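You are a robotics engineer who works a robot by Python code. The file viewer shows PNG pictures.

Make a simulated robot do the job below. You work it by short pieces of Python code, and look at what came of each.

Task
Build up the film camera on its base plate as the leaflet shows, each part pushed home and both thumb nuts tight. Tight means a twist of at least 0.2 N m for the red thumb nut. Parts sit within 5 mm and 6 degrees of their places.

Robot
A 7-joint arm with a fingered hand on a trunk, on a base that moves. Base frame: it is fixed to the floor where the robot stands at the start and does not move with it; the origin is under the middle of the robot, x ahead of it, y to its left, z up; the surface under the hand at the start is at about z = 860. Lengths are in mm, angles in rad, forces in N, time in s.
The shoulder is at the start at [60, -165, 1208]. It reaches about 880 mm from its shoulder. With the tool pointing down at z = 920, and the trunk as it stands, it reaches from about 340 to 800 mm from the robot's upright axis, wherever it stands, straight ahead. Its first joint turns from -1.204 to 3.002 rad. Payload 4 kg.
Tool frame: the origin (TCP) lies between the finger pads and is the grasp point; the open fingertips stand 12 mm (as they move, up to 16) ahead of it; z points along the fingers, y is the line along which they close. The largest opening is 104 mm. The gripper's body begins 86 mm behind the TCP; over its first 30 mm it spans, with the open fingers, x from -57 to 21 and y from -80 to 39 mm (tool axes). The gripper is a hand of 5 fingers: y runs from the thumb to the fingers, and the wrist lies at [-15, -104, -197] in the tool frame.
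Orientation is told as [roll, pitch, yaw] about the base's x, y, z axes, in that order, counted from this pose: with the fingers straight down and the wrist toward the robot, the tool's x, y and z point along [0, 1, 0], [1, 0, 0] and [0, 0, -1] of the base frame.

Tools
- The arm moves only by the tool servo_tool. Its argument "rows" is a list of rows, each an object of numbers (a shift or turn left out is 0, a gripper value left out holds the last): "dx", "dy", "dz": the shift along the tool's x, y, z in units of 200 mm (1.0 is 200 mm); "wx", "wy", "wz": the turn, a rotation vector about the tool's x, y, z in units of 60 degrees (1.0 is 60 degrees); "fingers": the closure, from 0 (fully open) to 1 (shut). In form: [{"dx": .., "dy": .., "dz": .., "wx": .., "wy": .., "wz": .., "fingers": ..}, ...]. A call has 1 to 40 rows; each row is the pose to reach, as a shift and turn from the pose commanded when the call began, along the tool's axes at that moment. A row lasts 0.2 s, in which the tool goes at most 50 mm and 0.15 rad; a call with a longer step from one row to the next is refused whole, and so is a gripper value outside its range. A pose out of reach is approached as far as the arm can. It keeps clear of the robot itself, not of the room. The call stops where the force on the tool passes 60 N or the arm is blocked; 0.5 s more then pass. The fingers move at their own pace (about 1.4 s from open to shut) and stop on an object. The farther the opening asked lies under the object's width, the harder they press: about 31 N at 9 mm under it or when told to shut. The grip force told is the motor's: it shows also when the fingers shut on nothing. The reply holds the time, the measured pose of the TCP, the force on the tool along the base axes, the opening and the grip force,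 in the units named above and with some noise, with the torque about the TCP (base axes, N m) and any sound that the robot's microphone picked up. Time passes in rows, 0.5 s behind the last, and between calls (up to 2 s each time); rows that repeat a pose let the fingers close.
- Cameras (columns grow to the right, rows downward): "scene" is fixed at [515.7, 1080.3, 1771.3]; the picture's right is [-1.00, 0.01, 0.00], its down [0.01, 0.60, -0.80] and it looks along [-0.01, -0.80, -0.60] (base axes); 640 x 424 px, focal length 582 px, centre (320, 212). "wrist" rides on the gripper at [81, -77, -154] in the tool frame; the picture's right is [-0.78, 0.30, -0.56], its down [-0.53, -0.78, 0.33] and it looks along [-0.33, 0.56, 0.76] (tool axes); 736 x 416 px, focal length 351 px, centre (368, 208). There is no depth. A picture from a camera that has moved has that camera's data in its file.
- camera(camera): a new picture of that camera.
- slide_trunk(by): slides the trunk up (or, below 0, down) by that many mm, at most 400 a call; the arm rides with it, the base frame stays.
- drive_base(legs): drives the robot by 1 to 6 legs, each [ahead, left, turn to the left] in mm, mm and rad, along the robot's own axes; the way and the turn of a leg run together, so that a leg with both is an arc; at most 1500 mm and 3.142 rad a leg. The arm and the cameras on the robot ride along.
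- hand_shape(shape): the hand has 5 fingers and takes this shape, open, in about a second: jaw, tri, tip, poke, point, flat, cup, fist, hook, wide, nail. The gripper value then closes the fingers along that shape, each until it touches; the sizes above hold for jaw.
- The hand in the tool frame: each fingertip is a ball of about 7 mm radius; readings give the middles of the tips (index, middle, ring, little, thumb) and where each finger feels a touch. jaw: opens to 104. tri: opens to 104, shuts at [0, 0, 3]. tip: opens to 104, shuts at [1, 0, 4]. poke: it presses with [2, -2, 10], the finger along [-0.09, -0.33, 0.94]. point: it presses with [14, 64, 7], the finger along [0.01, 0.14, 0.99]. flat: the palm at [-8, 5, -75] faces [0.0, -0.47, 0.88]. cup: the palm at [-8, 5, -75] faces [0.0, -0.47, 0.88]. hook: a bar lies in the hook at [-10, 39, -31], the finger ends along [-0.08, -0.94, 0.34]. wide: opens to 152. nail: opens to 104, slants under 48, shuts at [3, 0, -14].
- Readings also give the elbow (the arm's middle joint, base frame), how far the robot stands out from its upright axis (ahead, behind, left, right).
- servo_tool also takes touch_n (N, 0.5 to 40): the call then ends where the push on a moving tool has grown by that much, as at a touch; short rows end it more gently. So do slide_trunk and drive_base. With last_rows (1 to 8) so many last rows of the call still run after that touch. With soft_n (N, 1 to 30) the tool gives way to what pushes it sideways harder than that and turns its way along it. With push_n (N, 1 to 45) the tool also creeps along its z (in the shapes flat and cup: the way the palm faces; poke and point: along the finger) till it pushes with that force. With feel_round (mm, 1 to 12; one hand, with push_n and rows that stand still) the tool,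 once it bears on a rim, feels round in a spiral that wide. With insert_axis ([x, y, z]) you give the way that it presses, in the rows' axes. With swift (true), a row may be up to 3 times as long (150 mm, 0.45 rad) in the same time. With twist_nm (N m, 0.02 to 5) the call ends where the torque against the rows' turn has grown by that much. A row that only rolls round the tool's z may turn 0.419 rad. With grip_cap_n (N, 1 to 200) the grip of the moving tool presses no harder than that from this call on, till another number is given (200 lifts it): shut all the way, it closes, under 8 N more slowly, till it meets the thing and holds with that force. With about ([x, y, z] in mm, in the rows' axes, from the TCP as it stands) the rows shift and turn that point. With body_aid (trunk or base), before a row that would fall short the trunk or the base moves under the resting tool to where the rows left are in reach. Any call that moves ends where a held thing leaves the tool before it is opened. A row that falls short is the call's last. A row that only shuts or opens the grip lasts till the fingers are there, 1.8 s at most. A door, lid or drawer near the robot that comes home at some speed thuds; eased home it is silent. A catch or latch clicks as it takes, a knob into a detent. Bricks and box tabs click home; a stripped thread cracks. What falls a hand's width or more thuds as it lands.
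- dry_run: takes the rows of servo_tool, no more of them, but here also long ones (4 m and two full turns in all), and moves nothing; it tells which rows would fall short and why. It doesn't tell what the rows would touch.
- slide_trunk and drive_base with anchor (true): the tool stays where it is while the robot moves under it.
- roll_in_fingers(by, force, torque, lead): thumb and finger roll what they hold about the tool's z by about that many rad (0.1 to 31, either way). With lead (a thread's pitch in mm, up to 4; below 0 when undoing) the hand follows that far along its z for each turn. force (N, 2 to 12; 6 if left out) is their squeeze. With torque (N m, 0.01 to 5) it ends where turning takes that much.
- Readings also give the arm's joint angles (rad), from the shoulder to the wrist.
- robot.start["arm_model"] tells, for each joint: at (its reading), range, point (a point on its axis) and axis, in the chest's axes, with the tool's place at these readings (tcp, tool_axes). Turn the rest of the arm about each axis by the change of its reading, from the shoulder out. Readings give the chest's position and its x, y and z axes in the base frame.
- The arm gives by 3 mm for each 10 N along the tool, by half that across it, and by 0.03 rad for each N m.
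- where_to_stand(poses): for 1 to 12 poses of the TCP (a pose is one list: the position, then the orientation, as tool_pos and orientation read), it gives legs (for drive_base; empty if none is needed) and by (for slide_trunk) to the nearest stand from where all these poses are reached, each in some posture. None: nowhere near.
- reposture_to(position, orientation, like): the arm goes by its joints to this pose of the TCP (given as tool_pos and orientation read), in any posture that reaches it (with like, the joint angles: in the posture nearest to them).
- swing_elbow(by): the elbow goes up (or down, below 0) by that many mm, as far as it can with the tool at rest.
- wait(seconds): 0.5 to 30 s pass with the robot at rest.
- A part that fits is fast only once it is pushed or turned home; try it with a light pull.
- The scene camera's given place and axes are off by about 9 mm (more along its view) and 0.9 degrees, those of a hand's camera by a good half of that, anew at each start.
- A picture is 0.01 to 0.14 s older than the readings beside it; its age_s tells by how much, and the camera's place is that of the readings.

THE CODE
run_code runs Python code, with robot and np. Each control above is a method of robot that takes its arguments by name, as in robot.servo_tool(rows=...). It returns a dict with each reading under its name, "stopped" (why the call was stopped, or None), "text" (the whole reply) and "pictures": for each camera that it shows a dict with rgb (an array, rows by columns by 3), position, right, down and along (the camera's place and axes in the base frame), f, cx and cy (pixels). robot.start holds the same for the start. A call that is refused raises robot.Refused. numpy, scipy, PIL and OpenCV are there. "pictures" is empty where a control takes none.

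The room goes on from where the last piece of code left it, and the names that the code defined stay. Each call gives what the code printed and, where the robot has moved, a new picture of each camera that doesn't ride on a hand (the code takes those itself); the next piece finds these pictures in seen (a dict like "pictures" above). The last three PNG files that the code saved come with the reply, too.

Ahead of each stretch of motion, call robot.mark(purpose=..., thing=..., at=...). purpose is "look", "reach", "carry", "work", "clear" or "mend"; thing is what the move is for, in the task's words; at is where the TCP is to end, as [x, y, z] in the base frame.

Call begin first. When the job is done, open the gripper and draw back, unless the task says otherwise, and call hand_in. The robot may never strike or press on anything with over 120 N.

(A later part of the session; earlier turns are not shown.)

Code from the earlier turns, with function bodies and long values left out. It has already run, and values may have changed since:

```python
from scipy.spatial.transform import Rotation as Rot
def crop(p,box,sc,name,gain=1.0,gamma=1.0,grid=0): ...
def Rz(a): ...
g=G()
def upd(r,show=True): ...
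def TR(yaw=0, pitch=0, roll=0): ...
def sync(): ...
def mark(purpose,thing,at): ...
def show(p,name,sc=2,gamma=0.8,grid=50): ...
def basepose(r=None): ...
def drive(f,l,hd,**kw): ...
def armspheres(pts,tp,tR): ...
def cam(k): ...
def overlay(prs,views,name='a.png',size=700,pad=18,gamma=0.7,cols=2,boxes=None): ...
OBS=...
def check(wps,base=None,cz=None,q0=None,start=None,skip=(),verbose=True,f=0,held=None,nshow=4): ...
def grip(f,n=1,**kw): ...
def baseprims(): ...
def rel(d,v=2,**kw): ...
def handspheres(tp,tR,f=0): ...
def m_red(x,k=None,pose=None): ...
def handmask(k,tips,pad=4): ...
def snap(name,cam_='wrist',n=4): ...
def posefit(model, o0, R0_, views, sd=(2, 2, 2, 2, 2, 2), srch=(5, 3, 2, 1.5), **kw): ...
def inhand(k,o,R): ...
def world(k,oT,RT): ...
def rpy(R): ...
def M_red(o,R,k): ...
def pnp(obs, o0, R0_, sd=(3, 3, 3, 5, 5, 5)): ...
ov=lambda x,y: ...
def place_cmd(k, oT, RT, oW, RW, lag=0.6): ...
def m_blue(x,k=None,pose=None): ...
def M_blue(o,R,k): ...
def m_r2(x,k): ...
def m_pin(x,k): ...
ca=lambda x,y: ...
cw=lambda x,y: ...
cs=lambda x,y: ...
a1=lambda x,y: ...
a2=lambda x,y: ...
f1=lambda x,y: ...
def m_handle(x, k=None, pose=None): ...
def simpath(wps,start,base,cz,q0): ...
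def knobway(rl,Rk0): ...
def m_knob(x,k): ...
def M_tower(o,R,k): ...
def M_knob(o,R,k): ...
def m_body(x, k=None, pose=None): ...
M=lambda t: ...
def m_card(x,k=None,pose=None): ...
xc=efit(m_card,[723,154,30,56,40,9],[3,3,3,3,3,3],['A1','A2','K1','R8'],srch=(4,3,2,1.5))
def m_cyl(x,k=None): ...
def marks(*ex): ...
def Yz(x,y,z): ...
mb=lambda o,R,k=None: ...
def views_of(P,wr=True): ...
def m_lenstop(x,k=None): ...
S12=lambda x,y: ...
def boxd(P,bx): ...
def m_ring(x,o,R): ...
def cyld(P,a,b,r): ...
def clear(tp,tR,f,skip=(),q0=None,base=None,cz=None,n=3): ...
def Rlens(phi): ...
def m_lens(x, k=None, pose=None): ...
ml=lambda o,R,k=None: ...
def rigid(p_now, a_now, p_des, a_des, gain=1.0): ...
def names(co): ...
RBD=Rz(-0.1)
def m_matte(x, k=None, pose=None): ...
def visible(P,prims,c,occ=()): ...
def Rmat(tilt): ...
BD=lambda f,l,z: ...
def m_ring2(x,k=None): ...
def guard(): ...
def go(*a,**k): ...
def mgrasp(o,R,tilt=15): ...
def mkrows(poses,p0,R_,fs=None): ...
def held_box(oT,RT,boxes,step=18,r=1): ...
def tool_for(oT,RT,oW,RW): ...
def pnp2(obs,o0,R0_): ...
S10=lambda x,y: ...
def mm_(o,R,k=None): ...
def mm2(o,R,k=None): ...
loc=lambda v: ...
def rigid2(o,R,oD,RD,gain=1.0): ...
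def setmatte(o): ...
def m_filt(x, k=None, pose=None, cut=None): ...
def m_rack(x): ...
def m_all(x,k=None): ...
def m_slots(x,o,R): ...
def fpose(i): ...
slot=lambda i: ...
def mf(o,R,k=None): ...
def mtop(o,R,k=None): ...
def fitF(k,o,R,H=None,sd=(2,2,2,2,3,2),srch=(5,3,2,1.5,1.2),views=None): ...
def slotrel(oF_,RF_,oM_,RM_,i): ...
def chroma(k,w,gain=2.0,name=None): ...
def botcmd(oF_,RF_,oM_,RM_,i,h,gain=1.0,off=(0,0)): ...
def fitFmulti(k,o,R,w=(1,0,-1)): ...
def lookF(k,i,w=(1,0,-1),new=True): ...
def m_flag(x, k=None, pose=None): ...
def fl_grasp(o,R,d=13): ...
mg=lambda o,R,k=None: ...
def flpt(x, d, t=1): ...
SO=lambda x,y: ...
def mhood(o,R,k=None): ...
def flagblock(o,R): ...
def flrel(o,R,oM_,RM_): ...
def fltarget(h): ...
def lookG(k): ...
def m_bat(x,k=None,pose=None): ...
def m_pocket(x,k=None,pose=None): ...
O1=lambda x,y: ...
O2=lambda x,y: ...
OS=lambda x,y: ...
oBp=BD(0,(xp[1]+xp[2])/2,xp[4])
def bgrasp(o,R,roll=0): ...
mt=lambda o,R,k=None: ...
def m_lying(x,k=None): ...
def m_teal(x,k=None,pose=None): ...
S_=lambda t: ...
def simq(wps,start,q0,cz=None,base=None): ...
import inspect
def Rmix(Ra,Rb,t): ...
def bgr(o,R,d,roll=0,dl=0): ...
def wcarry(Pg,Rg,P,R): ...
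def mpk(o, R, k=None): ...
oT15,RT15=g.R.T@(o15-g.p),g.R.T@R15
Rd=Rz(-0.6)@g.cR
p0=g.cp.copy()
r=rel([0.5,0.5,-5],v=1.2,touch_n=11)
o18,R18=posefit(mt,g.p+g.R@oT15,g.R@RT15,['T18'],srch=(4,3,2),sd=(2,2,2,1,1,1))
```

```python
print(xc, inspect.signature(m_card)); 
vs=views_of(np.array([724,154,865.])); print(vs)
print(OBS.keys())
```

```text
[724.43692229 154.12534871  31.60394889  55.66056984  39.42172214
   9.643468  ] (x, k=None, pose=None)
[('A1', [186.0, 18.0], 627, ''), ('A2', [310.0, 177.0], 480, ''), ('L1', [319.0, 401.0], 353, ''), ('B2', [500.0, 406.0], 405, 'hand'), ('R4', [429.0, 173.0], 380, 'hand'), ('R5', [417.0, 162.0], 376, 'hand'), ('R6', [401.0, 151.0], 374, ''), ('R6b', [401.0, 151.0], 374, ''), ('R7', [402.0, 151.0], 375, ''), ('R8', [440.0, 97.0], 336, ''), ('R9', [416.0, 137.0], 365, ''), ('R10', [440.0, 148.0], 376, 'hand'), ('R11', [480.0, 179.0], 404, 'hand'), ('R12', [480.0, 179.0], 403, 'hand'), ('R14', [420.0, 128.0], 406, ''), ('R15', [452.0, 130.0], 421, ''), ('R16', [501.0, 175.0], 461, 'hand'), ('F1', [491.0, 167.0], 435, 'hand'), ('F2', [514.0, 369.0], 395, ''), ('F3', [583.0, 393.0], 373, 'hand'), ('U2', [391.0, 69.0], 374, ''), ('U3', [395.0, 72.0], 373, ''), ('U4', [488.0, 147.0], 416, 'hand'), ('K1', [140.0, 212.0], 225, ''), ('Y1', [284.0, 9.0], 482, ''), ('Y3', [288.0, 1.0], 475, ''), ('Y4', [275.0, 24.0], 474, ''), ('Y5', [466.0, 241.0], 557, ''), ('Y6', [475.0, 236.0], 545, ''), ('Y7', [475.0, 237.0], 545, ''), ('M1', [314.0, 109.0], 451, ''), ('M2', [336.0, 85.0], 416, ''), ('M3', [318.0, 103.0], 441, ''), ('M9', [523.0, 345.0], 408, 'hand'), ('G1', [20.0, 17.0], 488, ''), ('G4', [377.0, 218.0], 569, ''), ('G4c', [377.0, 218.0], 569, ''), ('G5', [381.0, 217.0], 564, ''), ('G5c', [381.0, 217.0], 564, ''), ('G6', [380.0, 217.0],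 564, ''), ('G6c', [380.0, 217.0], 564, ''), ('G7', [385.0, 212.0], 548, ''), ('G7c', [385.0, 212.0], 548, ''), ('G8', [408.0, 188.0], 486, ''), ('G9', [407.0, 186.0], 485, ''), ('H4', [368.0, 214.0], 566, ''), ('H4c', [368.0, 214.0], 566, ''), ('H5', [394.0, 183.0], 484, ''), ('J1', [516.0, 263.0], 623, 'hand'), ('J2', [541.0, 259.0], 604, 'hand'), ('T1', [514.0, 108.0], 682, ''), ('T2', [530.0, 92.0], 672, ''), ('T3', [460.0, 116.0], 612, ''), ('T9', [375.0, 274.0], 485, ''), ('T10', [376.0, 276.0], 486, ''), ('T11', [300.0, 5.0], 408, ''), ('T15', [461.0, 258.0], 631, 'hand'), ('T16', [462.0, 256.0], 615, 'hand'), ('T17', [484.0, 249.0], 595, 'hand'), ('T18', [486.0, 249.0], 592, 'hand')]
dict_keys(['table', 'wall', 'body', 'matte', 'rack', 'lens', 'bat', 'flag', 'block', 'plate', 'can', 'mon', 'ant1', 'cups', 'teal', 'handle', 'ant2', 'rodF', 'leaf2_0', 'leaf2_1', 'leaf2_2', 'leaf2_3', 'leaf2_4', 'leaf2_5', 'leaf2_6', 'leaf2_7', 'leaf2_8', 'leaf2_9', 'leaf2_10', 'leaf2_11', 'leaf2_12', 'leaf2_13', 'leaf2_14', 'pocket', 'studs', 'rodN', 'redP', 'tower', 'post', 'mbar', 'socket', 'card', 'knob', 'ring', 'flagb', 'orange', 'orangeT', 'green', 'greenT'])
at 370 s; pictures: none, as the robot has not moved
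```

```python
overlay(m_card(xc),['K1','R8','L1','R6'],'a.png',size=600,cols=2,pad=22,gamma=0.6)
print([ (k,v) for k,v in OBS.items() if k in('rodF','rodN','card','ant1','ant2','mon','handle','socket','teal','rack','wall')])
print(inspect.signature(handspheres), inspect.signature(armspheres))
print(handspheres(np.zeros(3),np.eye(3),0.5).round())
```

```text
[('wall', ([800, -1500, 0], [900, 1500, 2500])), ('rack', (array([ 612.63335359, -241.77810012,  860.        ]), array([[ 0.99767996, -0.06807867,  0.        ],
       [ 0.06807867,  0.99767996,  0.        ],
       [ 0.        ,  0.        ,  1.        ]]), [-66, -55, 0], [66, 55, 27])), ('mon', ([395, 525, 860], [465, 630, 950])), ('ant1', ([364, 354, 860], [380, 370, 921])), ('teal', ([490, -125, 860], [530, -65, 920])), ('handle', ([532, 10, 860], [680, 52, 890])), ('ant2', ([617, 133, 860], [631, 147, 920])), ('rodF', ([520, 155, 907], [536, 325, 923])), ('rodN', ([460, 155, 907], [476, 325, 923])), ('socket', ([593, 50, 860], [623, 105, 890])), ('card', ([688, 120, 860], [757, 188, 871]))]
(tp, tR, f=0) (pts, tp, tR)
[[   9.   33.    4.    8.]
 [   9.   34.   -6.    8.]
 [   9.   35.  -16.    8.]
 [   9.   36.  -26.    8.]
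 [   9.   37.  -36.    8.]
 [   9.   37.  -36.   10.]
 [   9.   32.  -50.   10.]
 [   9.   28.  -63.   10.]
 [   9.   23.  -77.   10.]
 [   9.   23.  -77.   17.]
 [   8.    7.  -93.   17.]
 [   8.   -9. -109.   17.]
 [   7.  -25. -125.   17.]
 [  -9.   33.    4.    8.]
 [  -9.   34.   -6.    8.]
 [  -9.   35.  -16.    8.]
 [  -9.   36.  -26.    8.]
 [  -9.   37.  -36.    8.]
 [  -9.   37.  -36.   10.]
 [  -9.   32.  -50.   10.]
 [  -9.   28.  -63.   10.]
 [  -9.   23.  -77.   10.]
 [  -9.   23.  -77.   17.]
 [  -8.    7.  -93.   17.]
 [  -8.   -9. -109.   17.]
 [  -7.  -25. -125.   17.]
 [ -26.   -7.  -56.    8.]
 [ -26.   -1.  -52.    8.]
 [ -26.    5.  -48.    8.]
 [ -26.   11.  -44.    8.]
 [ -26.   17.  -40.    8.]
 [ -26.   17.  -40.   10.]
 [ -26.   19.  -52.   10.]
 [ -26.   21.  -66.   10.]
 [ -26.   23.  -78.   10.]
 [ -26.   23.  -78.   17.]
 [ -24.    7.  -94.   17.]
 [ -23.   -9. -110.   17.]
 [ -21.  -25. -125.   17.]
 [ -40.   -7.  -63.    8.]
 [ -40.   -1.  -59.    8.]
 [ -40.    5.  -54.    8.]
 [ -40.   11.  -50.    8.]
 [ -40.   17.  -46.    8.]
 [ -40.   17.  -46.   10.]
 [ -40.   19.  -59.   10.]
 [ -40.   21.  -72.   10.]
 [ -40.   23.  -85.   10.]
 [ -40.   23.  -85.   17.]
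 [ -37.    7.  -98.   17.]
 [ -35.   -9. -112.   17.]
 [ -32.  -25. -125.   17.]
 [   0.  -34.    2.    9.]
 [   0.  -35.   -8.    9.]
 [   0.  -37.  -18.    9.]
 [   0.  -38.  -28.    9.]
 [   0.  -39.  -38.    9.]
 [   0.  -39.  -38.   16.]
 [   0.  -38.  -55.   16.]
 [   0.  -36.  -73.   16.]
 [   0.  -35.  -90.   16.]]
at 370 s; pictures: a.png
```

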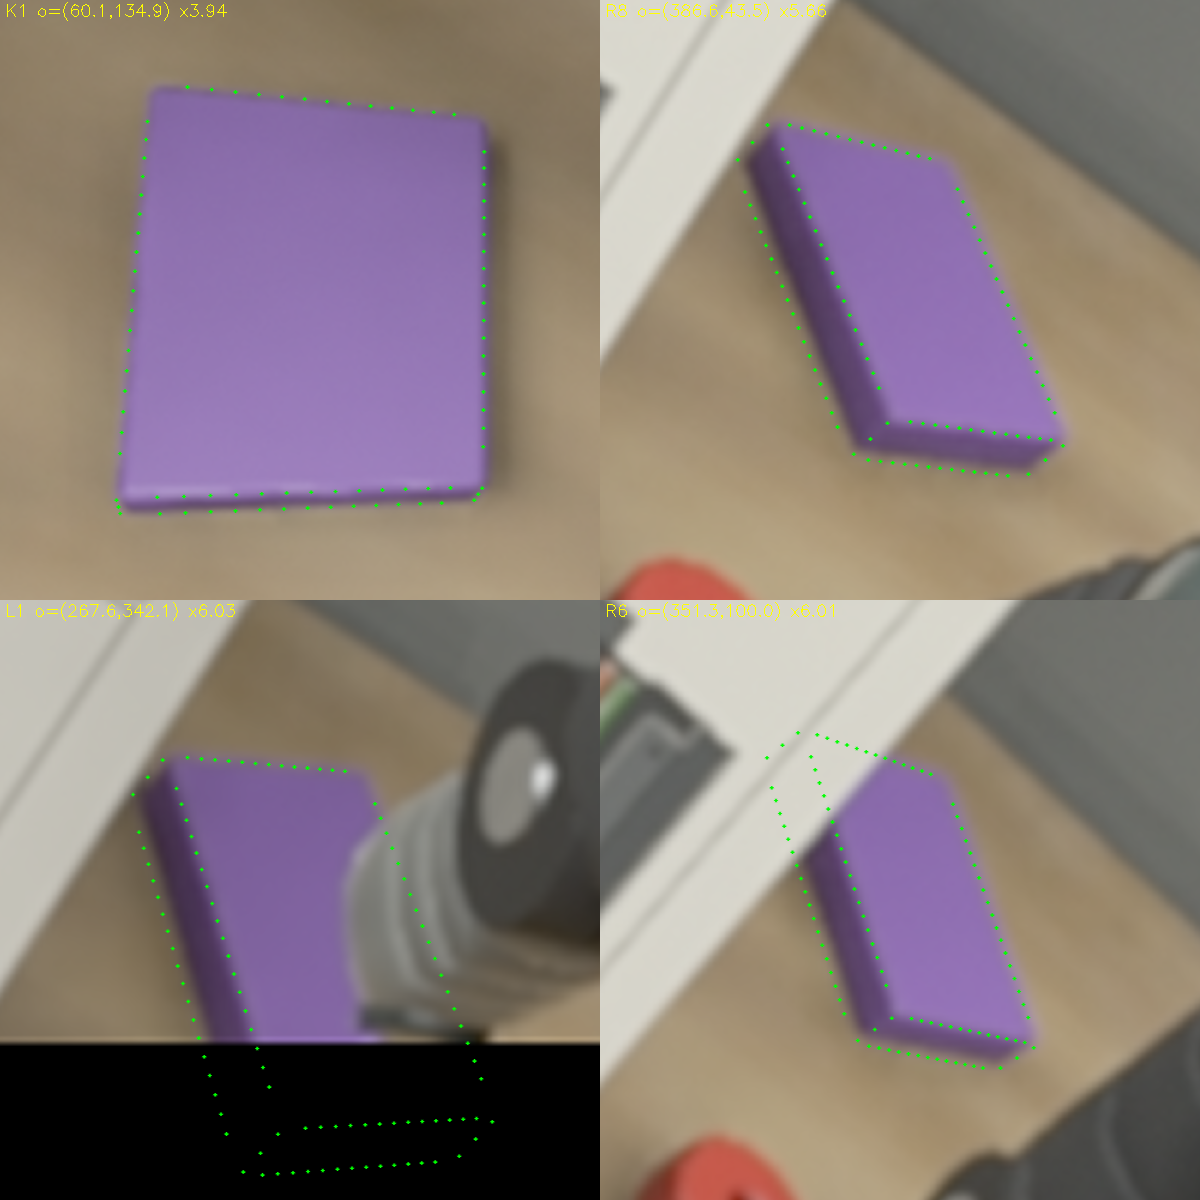

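```python
pr=m_card(xc,None,(np.zeros(3),np.eye(3))); print(len(pr),pr[0])
OBS['bat']=([469,449,956],[527,481,1040])
OBS['nut1']=([611,170,860],[636,195,875]); OBS['nut2']=([583,-155,860],[608,-129,875])
OBS['stud1']=([511,336,1040],[519,344,1059]); OBS['stud2']=([511,426,1040],[519,434,1059]); OBS.pop('studs')
g.shape='tip'; print(handspheres(np.zeros(3),np.eye(3),0.5).round()[13:20]); 
oc=np.array([xc[0],xc[1],860.]); Rc_=Rz(xc[2])
def cgrasp(oc,Rc_,th,e=9): 
    R=Rc_@TR(90,0,-th); return oc+Rc_@[-xc[3]/2+e,0,7]-R[:,2]*3.5,R
slot=BD(-31,0,0); print(slot)
for th in (35,40,45):
    Pc,Rc=cgrasp(oc,Rc_,th)
    oTc,RTc=Rc.T@(oc-Pc),Rc.T@Rc_
    RW=RBD@np.array([[0,0,-1],[0,1,0],[1,0,0.]]).T
    def cplace(dep): return tool_for(oTc,RTc,slot+RW@[-xc[3]/2+dep,0,-xc[5]/2],RW)
    for cz in (1345,1290):
        q,e,m,o=clear(Pc,Rc,0.42,q0=[0.7,0.8,-1.0,1.0,0.3,-0.8,-0.8],cz=cz,skip=('card',),n=4); print(th,cz,q.round(2),e,m,o)
        for dep in (12,20,34):
            P,R=cplace(dep); q2,e,m,o=clear(P,R,0.62,q0=[1.3,0.3,-1.3,1.0,1.8,-1.6,-0.5],cz=cz,n=3); print('      ',dep,P.round(),q2.round(2),e,m,o)
g.shape='tri'
```

```text
1 ('box', array([0., 0., 0.]), array([[1., 0., 0.],
       [0., 1., 0.],
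       [0., 0., 1.]]), [np.float64(-27.830284921533416), np.float64(-19.710861069284043), np.float64(-4.821734001508482)], [np.float64(27.830284921533416), np.float64(19.710861069284043), np.float64(4.821734001508482)])
[[-12.  -7. -55.   8.]
 [-12.  -1. -51.   8.]
 [-12.   5. -46.   8.]
 [-12.  11. -42.   8.]
 [-12.  17. -38.   8.]
 [-12.  17. -38.  10.]
 [-12.  19. -51.  10.]]
[ 466.74391416  385.44809832 1039.89518268]
35 1345 [ 0.93  0.36 -0.87  0.45  1.86 -1.07 -2.49] 0.0 0.41 [[(-3, 'table'), (10, 'ant2'), (30, 'nut1'), (37, 'handle')], [(39, 'handle'), (49, 'ant2'), (59, 'socket'), (63, 'wall')]]
       12 [ 472.  385. 1077.] [ 1.18 -0.   -1.12  0.56  2.09 -1.57 -0.52] 0.0 0.4 [[(19, 'body'), (19, 'stud2'), (24, 'stud1')], [(34, 'flag'), (45, 'stud1'), (49, 'body')]]
       20 [ 472.  385. 1069.] [ 1.17 -0.01 -1.12  0.53  2.08 -1.57 -0.55] 0.0 0.39 [[(11, 'body'), (16, 'stud2'), (17, 'stud1')], [(30, 'flag'), (39, 'stud1'), (42, 'body')]]
       34 [ 472.  385. 1055.] [ 1.17 -0.04 -1.13  0.47  2.08 -1.58 -0.59] 0.0 0.36 [[(-3, 'body'), (4, 'stud1'), (11, 'stud2')], [(24, 'flag'), (29, 'body'), (29, 'stud1')]]
35 1290 [ 0.92  0.49 -0.89  0.75  1.82 -1.07 -2.26] 0.0 0.72 [[(-3, 'table'), (10, 'ant2'), (30, 'nut1'), (37, 'handle')], [(39, 'handle'), (49, 'ant2'), (59, 'socket'), (63, 'wall')]]
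       12 [ 472.  385. 1077.] [ 1.23  0.05 -1.1   0.71  2.11 -1.57 -0.39] 0.0 0.43 [[(19, 'body'), (19, 'stud2'), (24, 'stud1')], [(10, 'flag'), (45, 'stud1'), (49, 'body')]]
       20 [ 472.  385. 1069.] [ 1.22  0.05 -1.1   0.69  2.11 -1.57 -0.41] 0.0 0.44 [[(11, 'body'), (16, 'stud2'), (17, 'stud1')], [(6, 'flag'), (39, 'stud1'), (42, 'body')]]
       34 [ 472.  385. 1055.] [ 1.21  0.04 -1.11  0.66  2.1  -1.57 -0.44] 0.0 0.44 [[(-3, 'body'), (4, 'stud1'), (11, 'stud2')], [(-2, 'flag'), (29, 'body'), (29, 'stud1')]]
40 1345 [ 0.87  0.41 -0.87  0.56  1.93 -1.01 -2.54] 0.0 0.46 [[(-3, 'table'), (4, 'ant2'), (27, 'nut1'), (32, 'handle')], [(27, 'handle'), (45, 'ant2'), (51, 'socket'), (52, 'table')]]
       12 [ 472.  385. 1077.] [ 1.17  0.05 -1.13  0.7   2.04 -1.5  -0.49] 0.0 0.45 [[(22, 'stud2'), (25, 'body'), (28, 'stud1')], [(39, 'flag'), (49, 'stud1'), (56, 'body')]]
       20 [ 472.  385. 1069.] [ 1.16  0.04 -1.14  0.68  2.04 -1.5  -0.51] 0.0 0.45 [[(17, 'body'), (18, 'stud2'), (20, 'stud1')], [(34, 'flag'), (43, 'stud1'), (49, 'body')]]
       34 [ 472.  385. 1055.] [ 1.15  0.03 -1.14  0.64  2.04 -1.5  -0.55] 0.0 0.43 [[(3, 'body'), (7, 'stud1'), (14, 'stud2')], [(27, 'flag'), (32, 'stud1'), (35, 'body')]]
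40 1290 [ 0.87  0.53 -0.89  0.83  1.88 -0.99 -2.33] 0.0 0.68 [[(-3, 'table'), (4, 'ant2'), (27, 'nut1'), (32, 'handle')], [(27, 'handle'), (45, 'ant2'), (51, 'socket'), (52, 'table')]]
       12 [ 472.  385. 1077.] [ 1.23  0.09 -1.11  0.81  2.07 -1.52 -0.38] 0.0 0.49 [[(22, 'stud2'), (25, 'body'), (28, 'stud1')], [(18, 'flag'), (49, 'stud1'), (56, 'body')]]
       20 [ 472.  385. 1069.] [ 1.22  0.09 -1.12  0.8   2.06 -1.51 -0.39] 0.0 0.49 [[(17, 'body'), (18, 'stud2'), (20, 'stud1')], [(13, 'flag'), (43, 'stud1'), (49, 'body')]]
       34 [ 472.  385. 1055.] [ 1.21  0.08 -1.12  0.77  2.06 -1.51 -0.42] 0.0 0.48 [[(3, 'body'), (7, 'stud1'), (14, 'stud2')], [(5, 'flag'), (32, 'stud1'), (35, 'body')]]
45 1345 [ 0.83  0.44 -0.87  0.62  2.   -0.95 -2.63] 0.0 0.37 [[(-3, 'table'), (-1, 'ant2'), (24, 'nut1'), (28, 'handle')], [(15, 'handle'), (37, 'table'), (41, 'ant2'), (44, 'socket')]]
       12 [ 471.  385. 1077.] [ 1.17  0.1  -1.15  0.82  2.   -1.44 -0.47] 0.0 0.5 [[(25, 'stud2'), (26, 'body'), (31, 'stud1')], [(45, 'flag'), (54, 'stud1'), (63, 'body')]]
       20 [ 471.  385. 1069.] [ 1.16  0.09 -1.15  0.8   1.99 -1.44 -0.49] 0.0 0.49 [[(18, 'body'), (21, 'stud2'), (23, 'stud1')], [(41, 'flag'), (47, 'stud1'), (56, 'body')]]
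       34 [ 471.  385. 1055.] [ 1.15  0.08 -1.15  0.77  1.99 -1.43 -0.52] 0.0 0.48 [[(4, 'body'), (11, 'stud1'), (14, 'stud2')], [(33, 'flag'), (35, 'stud1'), (42, 'body')]]
45 1290 [ 0.83  0.56 -0.89  0.88  1.95 -0.92 -2.42] 0.0 0.59 [[(-3, 'table'), (-1, 'ant2'), (24, 'nut1'), (28, 'handle')], [(15, 'handle'), (37, 'table'), (41, 'ant2'), (44, 'socket')]]
       12 [ 471.  385. 1077.] [ 1.24  0.13 -1.12  0.9   2.02 -1.47 -0.36] 0.0 0.53 [[(25, 'stud2'), (26, 'body'), (31, 'stud1')], [(26, 'flag'), (54, 'stud1'), (63, 'body')]]
       20 [ 471.  385. 1069.] [ 1.23  0.12 -1.13  0.9   2.01 -1.46 -0.38] 0.0 0.53 [[(18, 'body'), (21, 'stud2'), (23, 'stud1')], [(21, 'flag'), (47, 'stud1'), (56, 'body')]]
       34 [ 471.  385. 1055.] [ 1.21  0.12 -1.13  0.88  2.01 -1.45 -0.4 ] 0.0 0.52 [[(4, 'body'), (11, 'stud1'), (14, 'stud2')], [(13, 'flag'), (35, 'stud1'), (42, 'body')]]
at 370 s; pictures: none, as the robot has not moved
```

```python
g.shape='tip'
th=31; Pc,Rc=cgrasp(oc,Rc_,th); oTc,RTc=Rc.T@(oc+[0,0,xc[5]/2]-Pc),Rc.T@Rc_
def cplace(dep,oT=None,RT=None): return tool_for(oTc if oT is None else oT,RTc if RT is None else RT,slot+RW@[-xc[3]/2+dep,0,0],RW)
Pup=g.cp+[0,4,75]
Hc=Pc+[-6,-8,50]
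q1=check([(Pup,g.cR)],f=0.25,skip=('bat',))
wc=[(np.array([560,390,1165]),TR(25,0,-5)),(np.array([660,200,1150]),TR(85,0,-20)),(np.array([690,130,1020]),TR(115,0,-29)),(Hc,Rc)]
q2=check(wc,start=(Pup,g.cR),q0=q1,f=0.3); print(simq(wc,(Pup,g.cR),q1))
q3=check([(Pc,Rc)],start=(Hc,Rc),q0=q2,f=0.42,skip=('card',))
P,R=cplace(-15)
Hcard=held_box(oTc,RTc,[([-xc[3]/2,-xc[4]/2,-xc[5]/2],[xc[3]/2,xc[4]/2,xc[5]/2])])
wp=[(Pc+[-5,-10,70],Rc),(np.array([660,150,1100]),TR(110,0,-10)),(np.array([570,260,1185]),TR(95,0,28)),(P+[8,-10,35],TR(90,0,54)),(P,R)]
q4=check(wp,start=(Pc,Rc),q0=q3,f=0.62,held=Hcard,skip=('card',)); print(simq(wp,(Pc,Rc),q3))
P2,R2=cplace(18); check([(P2,R2)],start=(P,R),q0=q4,f=0.62)
g.shape='tri'
```

```text
ik err 0.000 margin (0.11, 2) q [ 1.44 -0.28 -1.56  1.03  0.81 -1.68  1.52] elbow [ 378.  166. 1306.]
    arm [('body', 64, 22, 0.0), ('stud2', 64, 22, 0.0), ('pocket', 103, 22, 0.0), ('flag', 106, 6, 0.0)]
    hand [('stud2', 9, 31, 0.0), ('body', 13, 52, 0.0), ('pocket', 21, 0, 0.0), ('block', 80, 0, 0.0)]
ik err 0.000 margin (0.16, 2) q [ 1.02  0.52 -1.19  0.71  2.06 -1.03 -2.26] elbow [ 395. -107. 1197.]
    arm [('wall', 58, 16, 0.97), ('flag', 82, 22, 0.75), ('leaflet', 88, 22, 0.97), ('ant2', 89, 22, 0.97)]
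    hand [('leaflet', 28, 0, 0.88), ('ant2', 35, 5, 0.97), ('card', 38, 0, 0.97), ('stud2', 48, 0, 0.0)]
(array([ 1.02560245,  0.52144916, -1.19412171,  0.71273385,  2.06152039,
       -1.03151917, -2.25930394]), {'err': np.float64(0.0), 'm': np.float64(0.12), 'j': 2, 'step': np.float64(0.25), 'q2': np.float64(0.77), 'q6': np.float64(0.85), 'n': 24})
ik err 0.000 margin (0.22, 4) q [ 1.03  0.29 -1.14  0.26  2.1  -1.11 -2.52] elbow [ 400.  -31. 1186.]
    arm [('handle', 49, 23, 0.75), ('wall', 52, 16, 0.75), ('ant2', 53, 22, 0.75), ('socket', 65, 23, 0.75)]
    hand [('table', -2, 0, 0.75), ('ant2', 15, 9, 0.75), ('nut1', 32, 5, 0.75), ('leaflet', 35, 48, 0.75)]
ik err 0.000 margin (0.38, 4) q [ 1.27  0.01 -1.36  0.53  2.39 -1.57 -0.52] elbow [ 410.   74. 1250.]
    arm [('wall', 53, 16, 0.0), ('flag', 59, 9, 0.96), ('ant2', 60, 22, 0.0), ('handle', 60, 23, 0.0)]
    hand [('table', 8, 0, 0.0), ('ant2', 21, 9, 0.0), ('stud2', 33, 44, 0.96), ('leaflet', 35, 48, 0.0)]
    held [('table', 11, 0, 0.0), ('body', 14, 6, 0.96), ('leaflet', 26, 23, 0.25), ('stud1', 38, 7, 0.86)]
(array([ 1.26775456,  0.00729198, -1.36251947,  0.52567295,  2.38726096,
       -1.56985245, -0.5246574 ]), {'err': np.float64(0.0), 'm': np.float64(0.22), 'j': 4, 'step': np.float64(0.21), 'q2': np.float64(0.66), 'q6': np.float64(1.04), 'n': 21})
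ik err 0.000 margin (0.33, 4) q [ 1.24 -0.07 -1.37  0.36  2.37 -1.61 -0.63] elbow [ 399.   97. 1240.]
    arm [('stud1', 37, 22, 0.67), ('body', 38, 22, 0.67), ('flag', 42, 9, 0.67), ('leaflet', 48, 16, 0.67)]
    hand [('body', 9, 44, 0.67), ('stud2', 15, 31, 0.67), ('stud1', 16, 57, 0.67), ('ring', 39, 52, 0.67)]
at 370 s; pictures: none, as the robot has not moved
```

```python
g.shape='tip'
for b2 in ([60,113,15],[60,150,15]):
    b2=np.array(b2,float); print('BASE',b2)
    Pup2=Pup+[b2[0]-basepose()[0],b2[1]-basepose()[1],0]
    wc=[(np.array([600,380,1165]),TR(30,0,-5)),(np.array([660,200,1150]),TR(85,0,-20)),(np.array([690,130,1020]),TR(115,0,-29)),(Hc,Rc)]
    q2=check(wc,start=(Pup2,g.cR),q0=q1,f=0.3,base=b2)
    q3=check([(Pc,Rc)],start=(Hc,Rc),q0=q2,f=0.42,skip=('card',),base=b2)
    q4=check(wp,start=(Pc,Rc),q0=q3,f=0.62,held=Hcard,skip=('card',),base=b2)
    check([(P2,R2)],start=(P,R),q0=q4,f=0.62,base=b2)
    print(clear(np.array([755,-200,868]),TR(0),0.3,q0=[0.3,0.5,-0.8,0.8,0.3,-1.0,0.7],base=b2))
    print(clear(np.array([515,385,1050]),TR(0),0.3,q0=q1,base=b2))
g.shape='tri'
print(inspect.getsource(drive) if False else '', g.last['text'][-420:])
```

```text
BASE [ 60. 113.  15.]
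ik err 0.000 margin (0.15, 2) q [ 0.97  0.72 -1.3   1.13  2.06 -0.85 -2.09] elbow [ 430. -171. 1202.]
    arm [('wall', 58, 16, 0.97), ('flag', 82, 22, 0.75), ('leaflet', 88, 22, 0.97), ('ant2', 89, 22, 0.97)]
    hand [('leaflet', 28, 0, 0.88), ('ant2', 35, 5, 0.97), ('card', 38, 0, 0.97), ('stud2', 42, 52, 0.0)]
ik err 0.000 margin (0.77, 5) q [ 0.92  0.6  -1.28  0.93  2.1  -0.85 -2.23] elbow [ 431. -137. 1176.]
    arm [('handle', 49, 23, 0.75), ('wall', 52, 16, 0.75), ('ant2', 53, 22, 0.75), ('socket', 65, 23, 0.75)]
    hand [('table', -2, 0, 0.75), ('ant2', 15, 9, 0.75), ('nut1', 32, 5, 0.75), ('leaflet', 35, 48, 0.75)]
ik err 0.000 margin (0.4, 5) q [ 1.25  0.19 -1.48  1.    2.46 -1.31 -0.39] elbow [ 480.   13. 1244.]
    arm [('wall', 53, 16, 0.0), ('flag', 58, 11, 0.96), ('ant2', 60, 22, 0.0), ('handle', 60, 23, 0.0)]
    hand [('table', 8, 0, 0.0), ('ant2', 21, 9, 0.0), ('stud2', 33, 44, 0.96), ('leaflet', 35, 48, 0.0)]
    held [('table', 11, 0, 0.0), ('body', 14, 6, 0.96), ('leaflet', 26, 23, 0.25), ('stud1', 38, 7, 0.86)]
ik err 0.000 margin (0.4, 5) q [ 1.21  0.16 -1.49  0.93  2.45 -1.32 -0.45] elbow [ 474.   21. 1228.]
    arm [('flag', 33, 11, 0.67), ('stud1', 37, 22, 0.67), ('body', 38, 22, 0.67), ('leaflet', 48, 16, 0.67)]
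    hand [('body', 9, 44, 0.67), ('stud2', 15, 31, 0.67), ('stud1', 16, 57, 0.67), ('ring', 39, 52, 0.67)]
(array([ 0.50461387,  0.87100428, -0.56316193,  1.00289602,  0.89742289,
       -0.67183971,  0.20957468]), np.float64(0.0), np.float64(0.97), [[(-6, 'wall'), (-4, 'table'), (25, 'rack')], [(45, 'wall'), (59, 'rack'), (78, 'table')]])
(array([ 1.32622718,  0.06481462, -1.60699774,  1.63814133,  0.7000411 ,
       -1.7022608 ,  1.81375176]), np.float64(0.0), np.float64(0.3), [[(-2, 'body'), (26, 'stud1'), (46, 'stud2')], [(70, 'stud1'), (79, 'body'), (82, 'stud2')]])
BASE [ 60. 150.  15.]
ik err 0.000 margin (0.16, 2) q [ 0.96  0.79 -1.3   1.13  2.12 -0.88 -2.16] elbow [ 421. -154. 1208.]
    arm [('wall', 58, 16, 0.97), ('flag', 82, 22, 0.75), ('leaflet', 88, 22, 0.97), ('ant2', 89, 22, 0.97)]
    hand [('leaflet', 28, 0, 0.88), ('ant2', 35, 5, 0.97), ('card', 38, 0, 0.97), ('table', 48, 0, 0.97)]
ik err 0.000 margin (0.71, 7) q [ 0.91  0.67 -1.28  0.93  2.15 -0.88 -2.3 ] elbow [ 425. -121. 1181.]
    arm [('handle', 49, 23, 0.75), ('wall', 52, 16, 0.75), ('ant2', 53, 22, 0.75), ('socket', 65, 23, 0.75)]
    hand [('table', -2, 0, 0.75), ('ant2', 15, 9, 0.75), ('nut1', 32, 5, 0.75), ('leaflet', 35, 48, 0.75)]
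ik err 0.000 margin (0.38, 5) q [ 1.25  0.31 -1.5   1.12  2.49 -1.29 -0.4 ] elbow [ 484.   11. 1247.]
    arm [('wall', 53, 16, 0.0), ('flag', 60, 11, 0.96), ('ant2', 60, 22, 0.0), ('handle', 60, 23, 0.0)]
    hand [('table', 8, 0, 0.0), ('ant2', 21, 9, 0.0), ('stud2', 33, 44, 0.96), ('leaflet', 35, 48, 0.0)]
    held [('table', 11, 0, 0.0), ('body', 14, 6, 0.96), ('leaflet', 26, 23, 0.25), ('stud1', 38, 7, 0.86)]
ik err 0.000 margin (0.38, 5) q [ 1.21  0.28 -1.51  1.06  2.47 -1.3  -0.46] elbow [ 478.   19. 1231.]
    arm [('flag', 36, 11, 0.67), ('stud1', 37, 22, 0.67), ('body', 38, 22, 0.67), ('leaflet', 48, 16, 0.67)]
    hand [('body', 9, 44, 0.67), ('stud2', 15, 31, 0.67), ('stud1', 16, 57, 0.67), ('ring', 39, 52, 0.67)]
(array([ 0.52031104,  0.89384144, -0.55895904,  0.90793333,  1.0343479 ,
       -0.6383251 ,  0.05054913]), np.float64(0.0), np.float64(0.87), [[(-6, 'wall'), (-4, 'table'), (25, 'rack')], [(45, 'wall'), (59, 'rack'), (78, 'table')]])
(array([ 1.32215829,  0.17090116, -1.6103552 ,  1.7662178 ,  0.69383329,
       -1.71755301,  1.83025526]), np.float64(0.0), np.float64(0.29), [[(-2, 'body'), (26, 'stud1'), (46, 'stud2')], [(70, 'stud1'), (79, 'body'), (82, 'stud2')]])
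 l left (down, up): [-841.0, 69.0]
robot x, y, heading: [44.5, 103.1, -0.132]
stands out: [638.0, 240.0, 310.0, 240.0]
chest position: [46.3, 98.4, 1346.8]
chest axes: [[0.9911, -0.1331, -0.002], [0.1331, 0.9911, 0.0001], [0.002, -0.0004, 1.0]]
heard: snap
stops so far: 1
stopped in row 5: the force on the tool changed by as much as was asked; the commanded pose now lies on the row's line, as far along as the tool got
at 370 s; pictures: none, as the robot has not moved
```

```python
mark('clear','battery',Pup)
grip(0.3)
r=go([(Pup,g.cR)],v=25,touch_n=8)
mark('reach','card',Hc)
r=drive(60,150,15); print(basepose(),g.p)
upd(robot.hand_shape(shape='tip')); g.shape='tip'; g.f=0; sync()
snap('C0s','scene',6); snap('C0')
q2=check(wc,f=0.3)
go(wc,f=0.3,dry=True)
overlay(mt(oBp,RBD),['C0s'],'a.png',size=700,cols=1,pad=40)
```

```text
t 371.9 p [ 497.8  466.3 1021.4] rpy [-8.1  0.9 -1.3] F [-0.6  0.5  0. ] T [-0.    0.03 -0.03] open 73.1 grip 0.0 | stop: None
    mean force: [-0.65, -0.13, -0.5] | joints allow a turn about the tool's z of: [0.175, -2.094] | stops so far: 1
t 375.3 p [ 498.7  471.7 1094.5] rpy [-8.   0.9 -1.3] F [ 0.2 -0.3 -0.4] T [-0.    0.01 -0.01] open 72.4 grip 0.0 | stop: None
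    joints allow a turn about the tool's z of: [0.175, -2.094] | stops so far: 1
t 377.0 p [ 556.4  508.3 1093.1] rpy [-8.1  0.9 -1.3] F [ 0.2 -0.7  1.3] T [ 0.03 -0.02 -0.04] open 72.4 grip 0.0 | stop: None
    stops so far: 1
base [ 61.2 142.9  14.9]
[ 61.18800521 142.88648648  14.86506977] [ 556.40701853  508.25327322 1093.1       ]
t 377.9 p [ 556.9  508.1 1093.3] rpy [-8.1  0.9 -1.3] F [-0.3 -0.7  0.1] T [ 0.02 -0.01 -0.03] open 93.7 grip 0.0 | stop: None
    stops so far: 1
ik err 0.000 margin (0.14, 2) q [ 0.95  0.77 -1.28  1.14  2.08 -0.88 -2.13] elbow [ 422. -159. 1203.]
    arm [('wall', 58, 16, 0.97), ('flag', 82, 22, 0.75), ('leaflet', 88, 22, 0.97), ('ant2', 89, 22, 0.97)]
    hand [('leaflet', 28, 0, 0.88), ('ant2', 35, 5, 0.97), ('card', 38, 0, 0.97), ('table', 48, 0, 0.97)]
22 rows: every row is in reach
fingertips at the last pose, as now bent (base frame): [[690.0, -85.0, 918.0], [683.0, -150.0, 965.0], [692.0, -152.0, 981.0], [700.0, -151.0, 992.0], [708.0, -203.0, 919.0]]
at 382 s; pictures: scene, a.png
```

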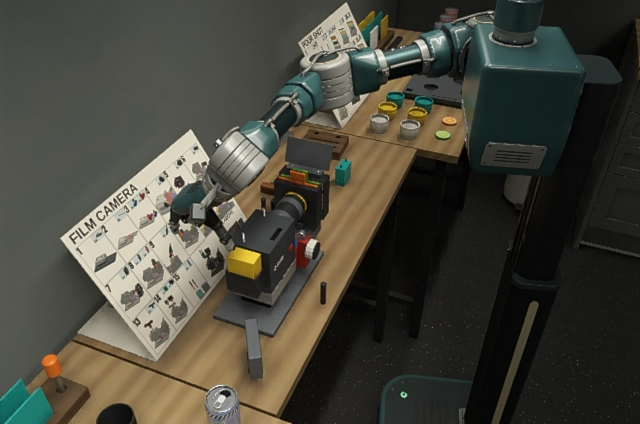

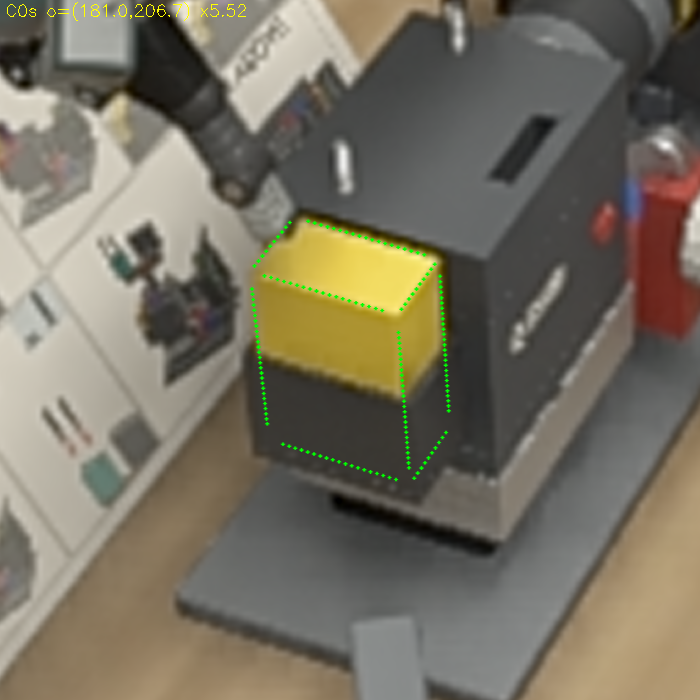

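```python
wc=[(np.array([600,380,1165]),TR(30,0,-5)),(np.array([655,190,1150]),TR(85,0,-20)),(np.array([690,118,1020]),TR(115,0,-29)),(Hc,Rc)]
check(wc,f=0.33)
r=go(wc,f=0.33,v=38,fspan=(0.1,0.6))
snap('C1')
mc=lambda o,R,k=None:m_card(xc,k,(o,R))
oc1,Rc1=posefit(mc,oc+[0,0,xc[5]/2],Rc_,['C1'],sd=(3,3,0.5,0.2,0.2,2))
print(oc1,Rot.from_matrix(Rc1).as_rotvec(degrees=True),r['fingertips'],g.q)
overlay(mc(oc1,Rc1),['C1'],'a.png',size=800,cols=1,pad=50)
show(cam('C1'),'b.png',2)
```

```text
ik err 0.000 margin (0.14, 2) q [ 0.96  0.77 -1.29  1.14  2.09 -0.87 -2.13] elbow [ 423. -159. 1204.]
    arm [('wall', 58, 16, 0.97), ('flag', 84, 22, 0.72), ('leaflet', 88, 22, 0.97), ('ant2', 89, 22, 0.97)]
    hand [('ant2', 35, 5, 0.97), ('leaflet', 36, 0, 0.91), ('card', 37, 0, 0.97), ('table', 48, 0, 0.97)]
t 388.5 p [699.9 136.5 919.9] rpy [-31.   -0.3 121.7] F [-0.5 -0.9  0. ] T [-0.01 -0.02  0.02] open 70.8 grip 0.1 | stop: None
    joints allow a turn about the tool's z of: [6.283, -3.142] | stops so far: 1
fit [0.57, 2.59, -0.2, 0.06, 0.14, 0.59] 
 +- [0.56, 0.76, 0.65, 0.36, 0.33, 0.51] {'C1': 100} rms 0.67
[725.00233314 156.71627738 864.61950756] [ 0.09872653  0.12035789 32.19508029] [[0.2, 42.2, 5.0], [-9.2, -3.5, -47.1], [-24.5, -6.7, -54.6], [-36.7, -8.1, -60.7], [-0.4, -42.1, 3.3]] [ 0.955  0.785 -1.288  1.171  2.079 -0.857 -2.112]
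at 388 s; pictures: scene, a.png, b.png
```

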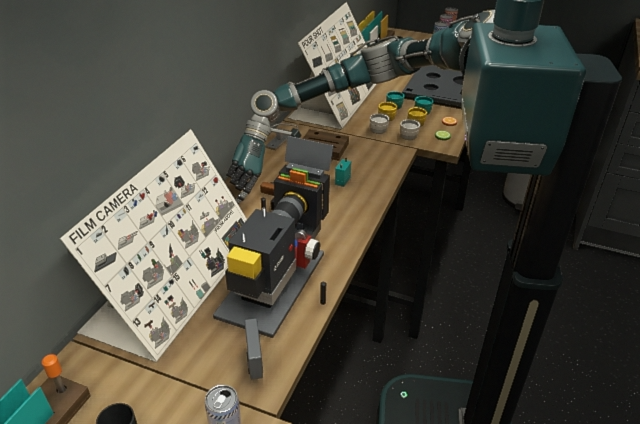

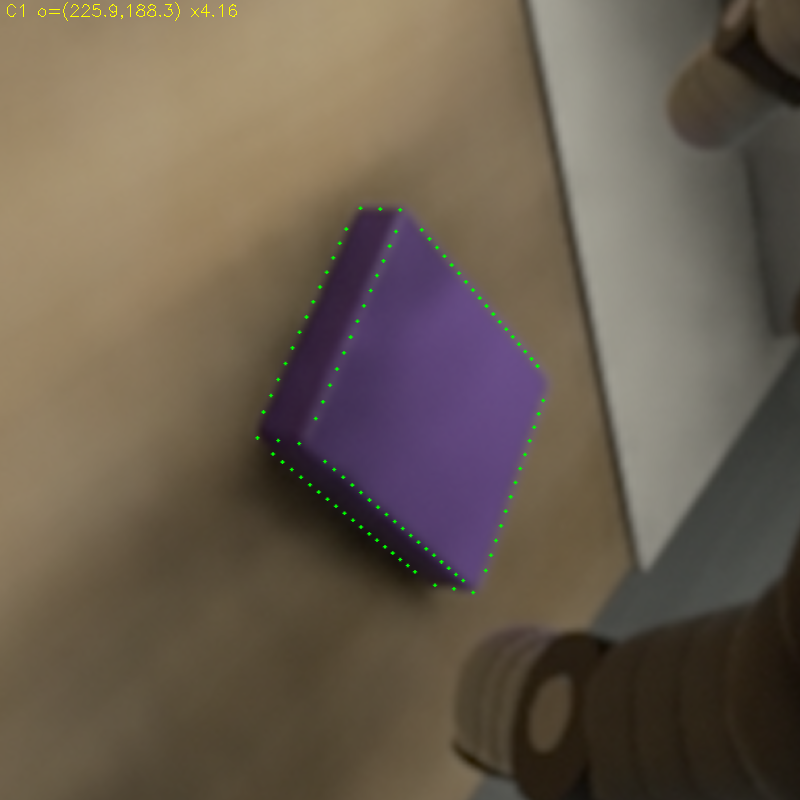

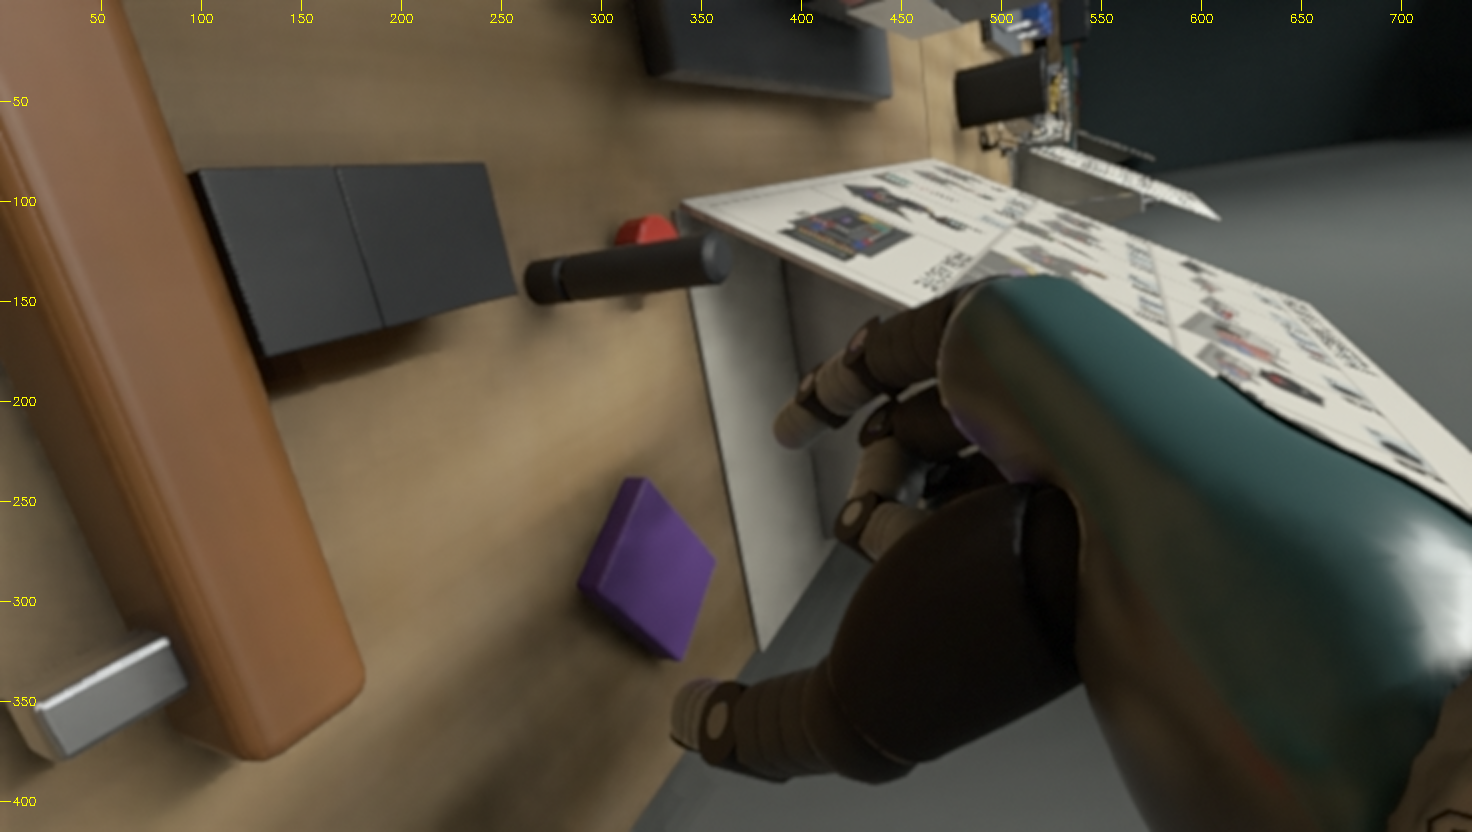

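```python
oc=np.array([oc1[0],oc1[1],860.]); Rc_=Rz(32.1)
Pc,Rc=cgrasp(oc,Rc_,31,e=9.5)
Rc=Rot.from_rotvec(Rc_[:,0]*1.2,degrees=True).as_matrix()@Rc
print(Rc[:,1],Pc)
print(clear(Pc,Rc,0.45,skip=('card',)))
mark('reach','card',Pc)
r=go([(Pc+[-1,-1,10],Rc),(Pc+[0,0,4],Rc)],f=0.45,v=16,rnd=5,touch_n=3)
snap('C2')
oc2,Rc2=posefit(mc,oc1,Rc1,['C2'],sd=(3,3,0.5,0.2,0.2,2))
tp=np.array(r['fingertips'])@g.R.T+g.p
print(oc2,((tp-oc2)@Rc2).round(1)[[0,4]])
overlay(mc(oc2,Rc2),['C2'],'a.png',size=800,cols=1,pad=50)
```

```text
[-0.53128204  0.84693613  0.02094242] [707.94729681 146.01767326 870.00008555]
(array([ 0.89834122,  0.63558945, -1.24919043,  0.90201728,  2.14505164,
       -0.90992134, -2.30516845]), np.float64(0.0), np.float64(0.7), [[(-2, 'table'), (17, 'ant2'), (34, 'leaflet')], [(47, 'handle'), (48, 'wall'), (54, 'ant2')]])
t 391.6 p [707.6 148.  875.1] rpy [-31.   -1.1 122. ] F [-0.5  1.   0. ] T [0.01 0.02 0.  ] open 57.3 grip 0.1 | stop: None
    joints allow a turn about the tool's z of: [6.283, -3.142] | stops so far: 1
fit [-0.73, 0.14, 0.06, 0.07, -0.05, -0.55] 
 +- [0.69, 1.13, 0.67, 0.36, 0.38, 0.96] {'C2': 55} rms 0.47
[724.27361466 156.85237698 864.68382604] [[-17.2  36.8   7.9]
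 [-17.  -36.1   7.9]]
at 392 s; pictures: scene, a.png
```

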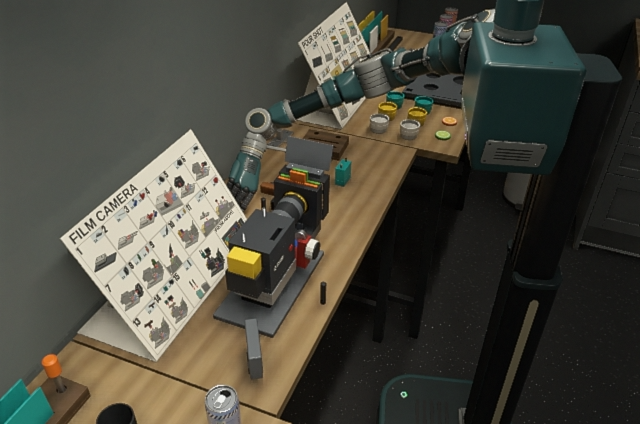

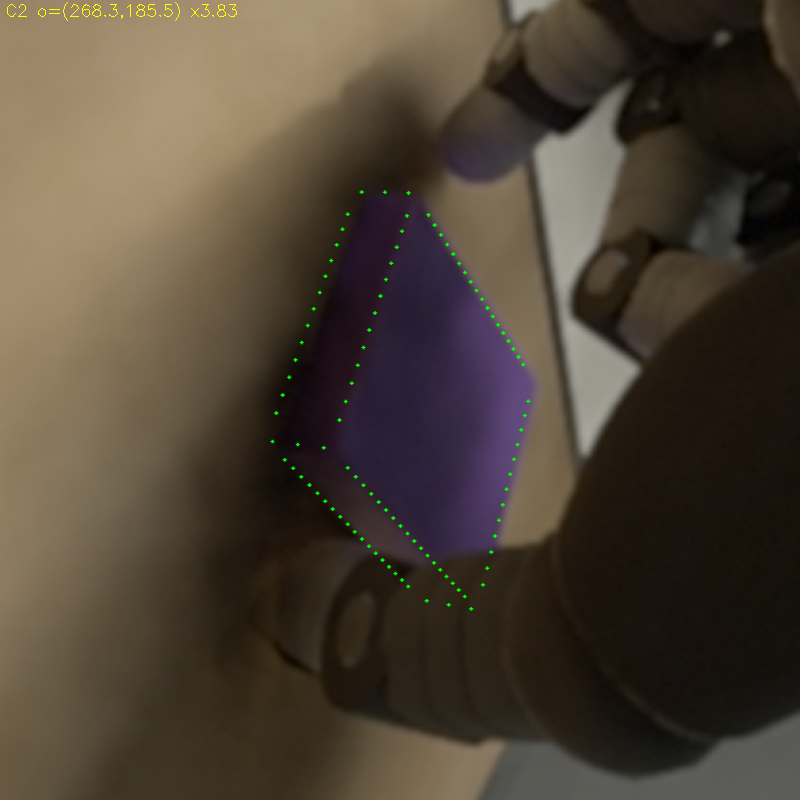

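```python
r=rel([0,0,-9],v=2,touch_n=3.5)
tp=np.array(r['fingertips'])@g.R.T+g.p
print(((tp-oc2)@Rc2).round(1)[[0,4]], g.cp-g.p)
```

```text
t 392.9 p [706.6 147.7 872.3] rpy [-31.   -1.  121.9] F [ 0.8 -0.5  0.7] T [-0.04 -0.03  0.02] open 57.8 grip 0.1 | stop: stopped in row 3: the force on the tool changed by as much as was asked; the commanded pose now lies on the row's line, as far along as the tool got
    touch: [-, -, -, -, [3.0, -40.8, 11.8]] | joints allow a turn about the tool's z of: [6.283, -3.142] | stops so far: 1 | stopped in row 3: the force on the tool changed by as much as was asked; the commanded pose now lies on the row's line, as far along as the tool got
    tips [0.0, 35.5, 3.6] [-0.2, -36.4, 2.4] [None, None, None, None, [3.0, -40.8, 11.8]]
[[-18.2  37.    5. ]
 [-18.3 -34.9   5.1]] [0. 0. 0.]
at 393 s; pictures: scene
```

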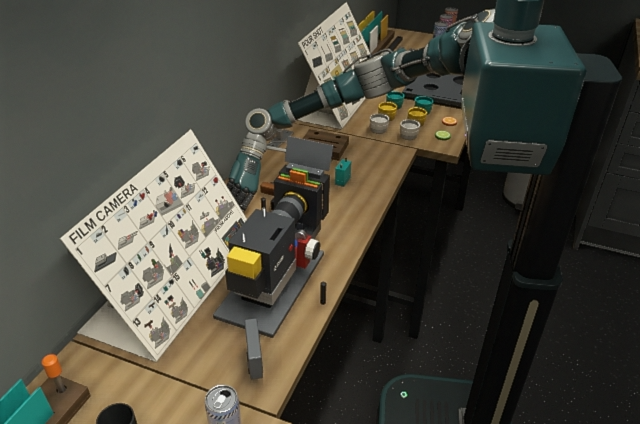

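```python
mark('reach','card',g.cp)
pC=g.cp.copy(); RC=g.cR.copy()
r=go([(pC+[3,-6,20],RC)],v=12)
upd(robot.hand_shape(shape='nail')); g.shape='nail'; g.f=0; sync()
print(g.last['fingertips'],g.last['opening'])
r=grip(0.54); print(r['fingertips'],r['opening'])
snap('C3')
crop(cam('C3'),(270,150,520,400),4,'a.png',gamma=0.55)
```

```text
t 394.0 p [710.9 141.6 892.8] rpy [-31.   -1.  121.9] F [-0.3 -0.2 -1. ] T [-0.02  0.02  0.03] open 57.6 grip 0.1 | stop: None
    joints allow a turn about the tool's z of: [6.283, -3.142] | stops so far: 1
t 394.9 p [710.7 141.5 892.5] rpy [-31.   -1.1 122. ] F [-0.2 -0.3 -1. ] T [0.02 0.01 0.02] open 103.8 grip 0.1 | stop: None
    stops so far: 1
[[0.0, 58.0, 3.0], [-9.2, -3.5, -47.1], [-24.5, -6.7, -54.6], [-37.0, -7.5, -61.7], [1.0, -58.8, 1.9]] 103.8
t 396.6 p [710.8 141.5 892.5] rpy [-31.   -1.1 122. ] F [0.7 0.1 0.4] T [-0.02 -0.03  0.03] open 47.1 grip 0.1 | stop: None
    mean force: [-0.27, 0.09, 0.22] | joints allow a turn about the tool's z of: [6.283, -3.142] | stops so far: 1
[[1.2, 30.2, -13.9], [-9.2, -3.5, -47.1], [-24.5, -6.7, -54.6], [-36.5, -8.7, -62.1], [1.4, -30.4, -13.0]] 47.1
at 397 s; pictures: scene, a.png
```

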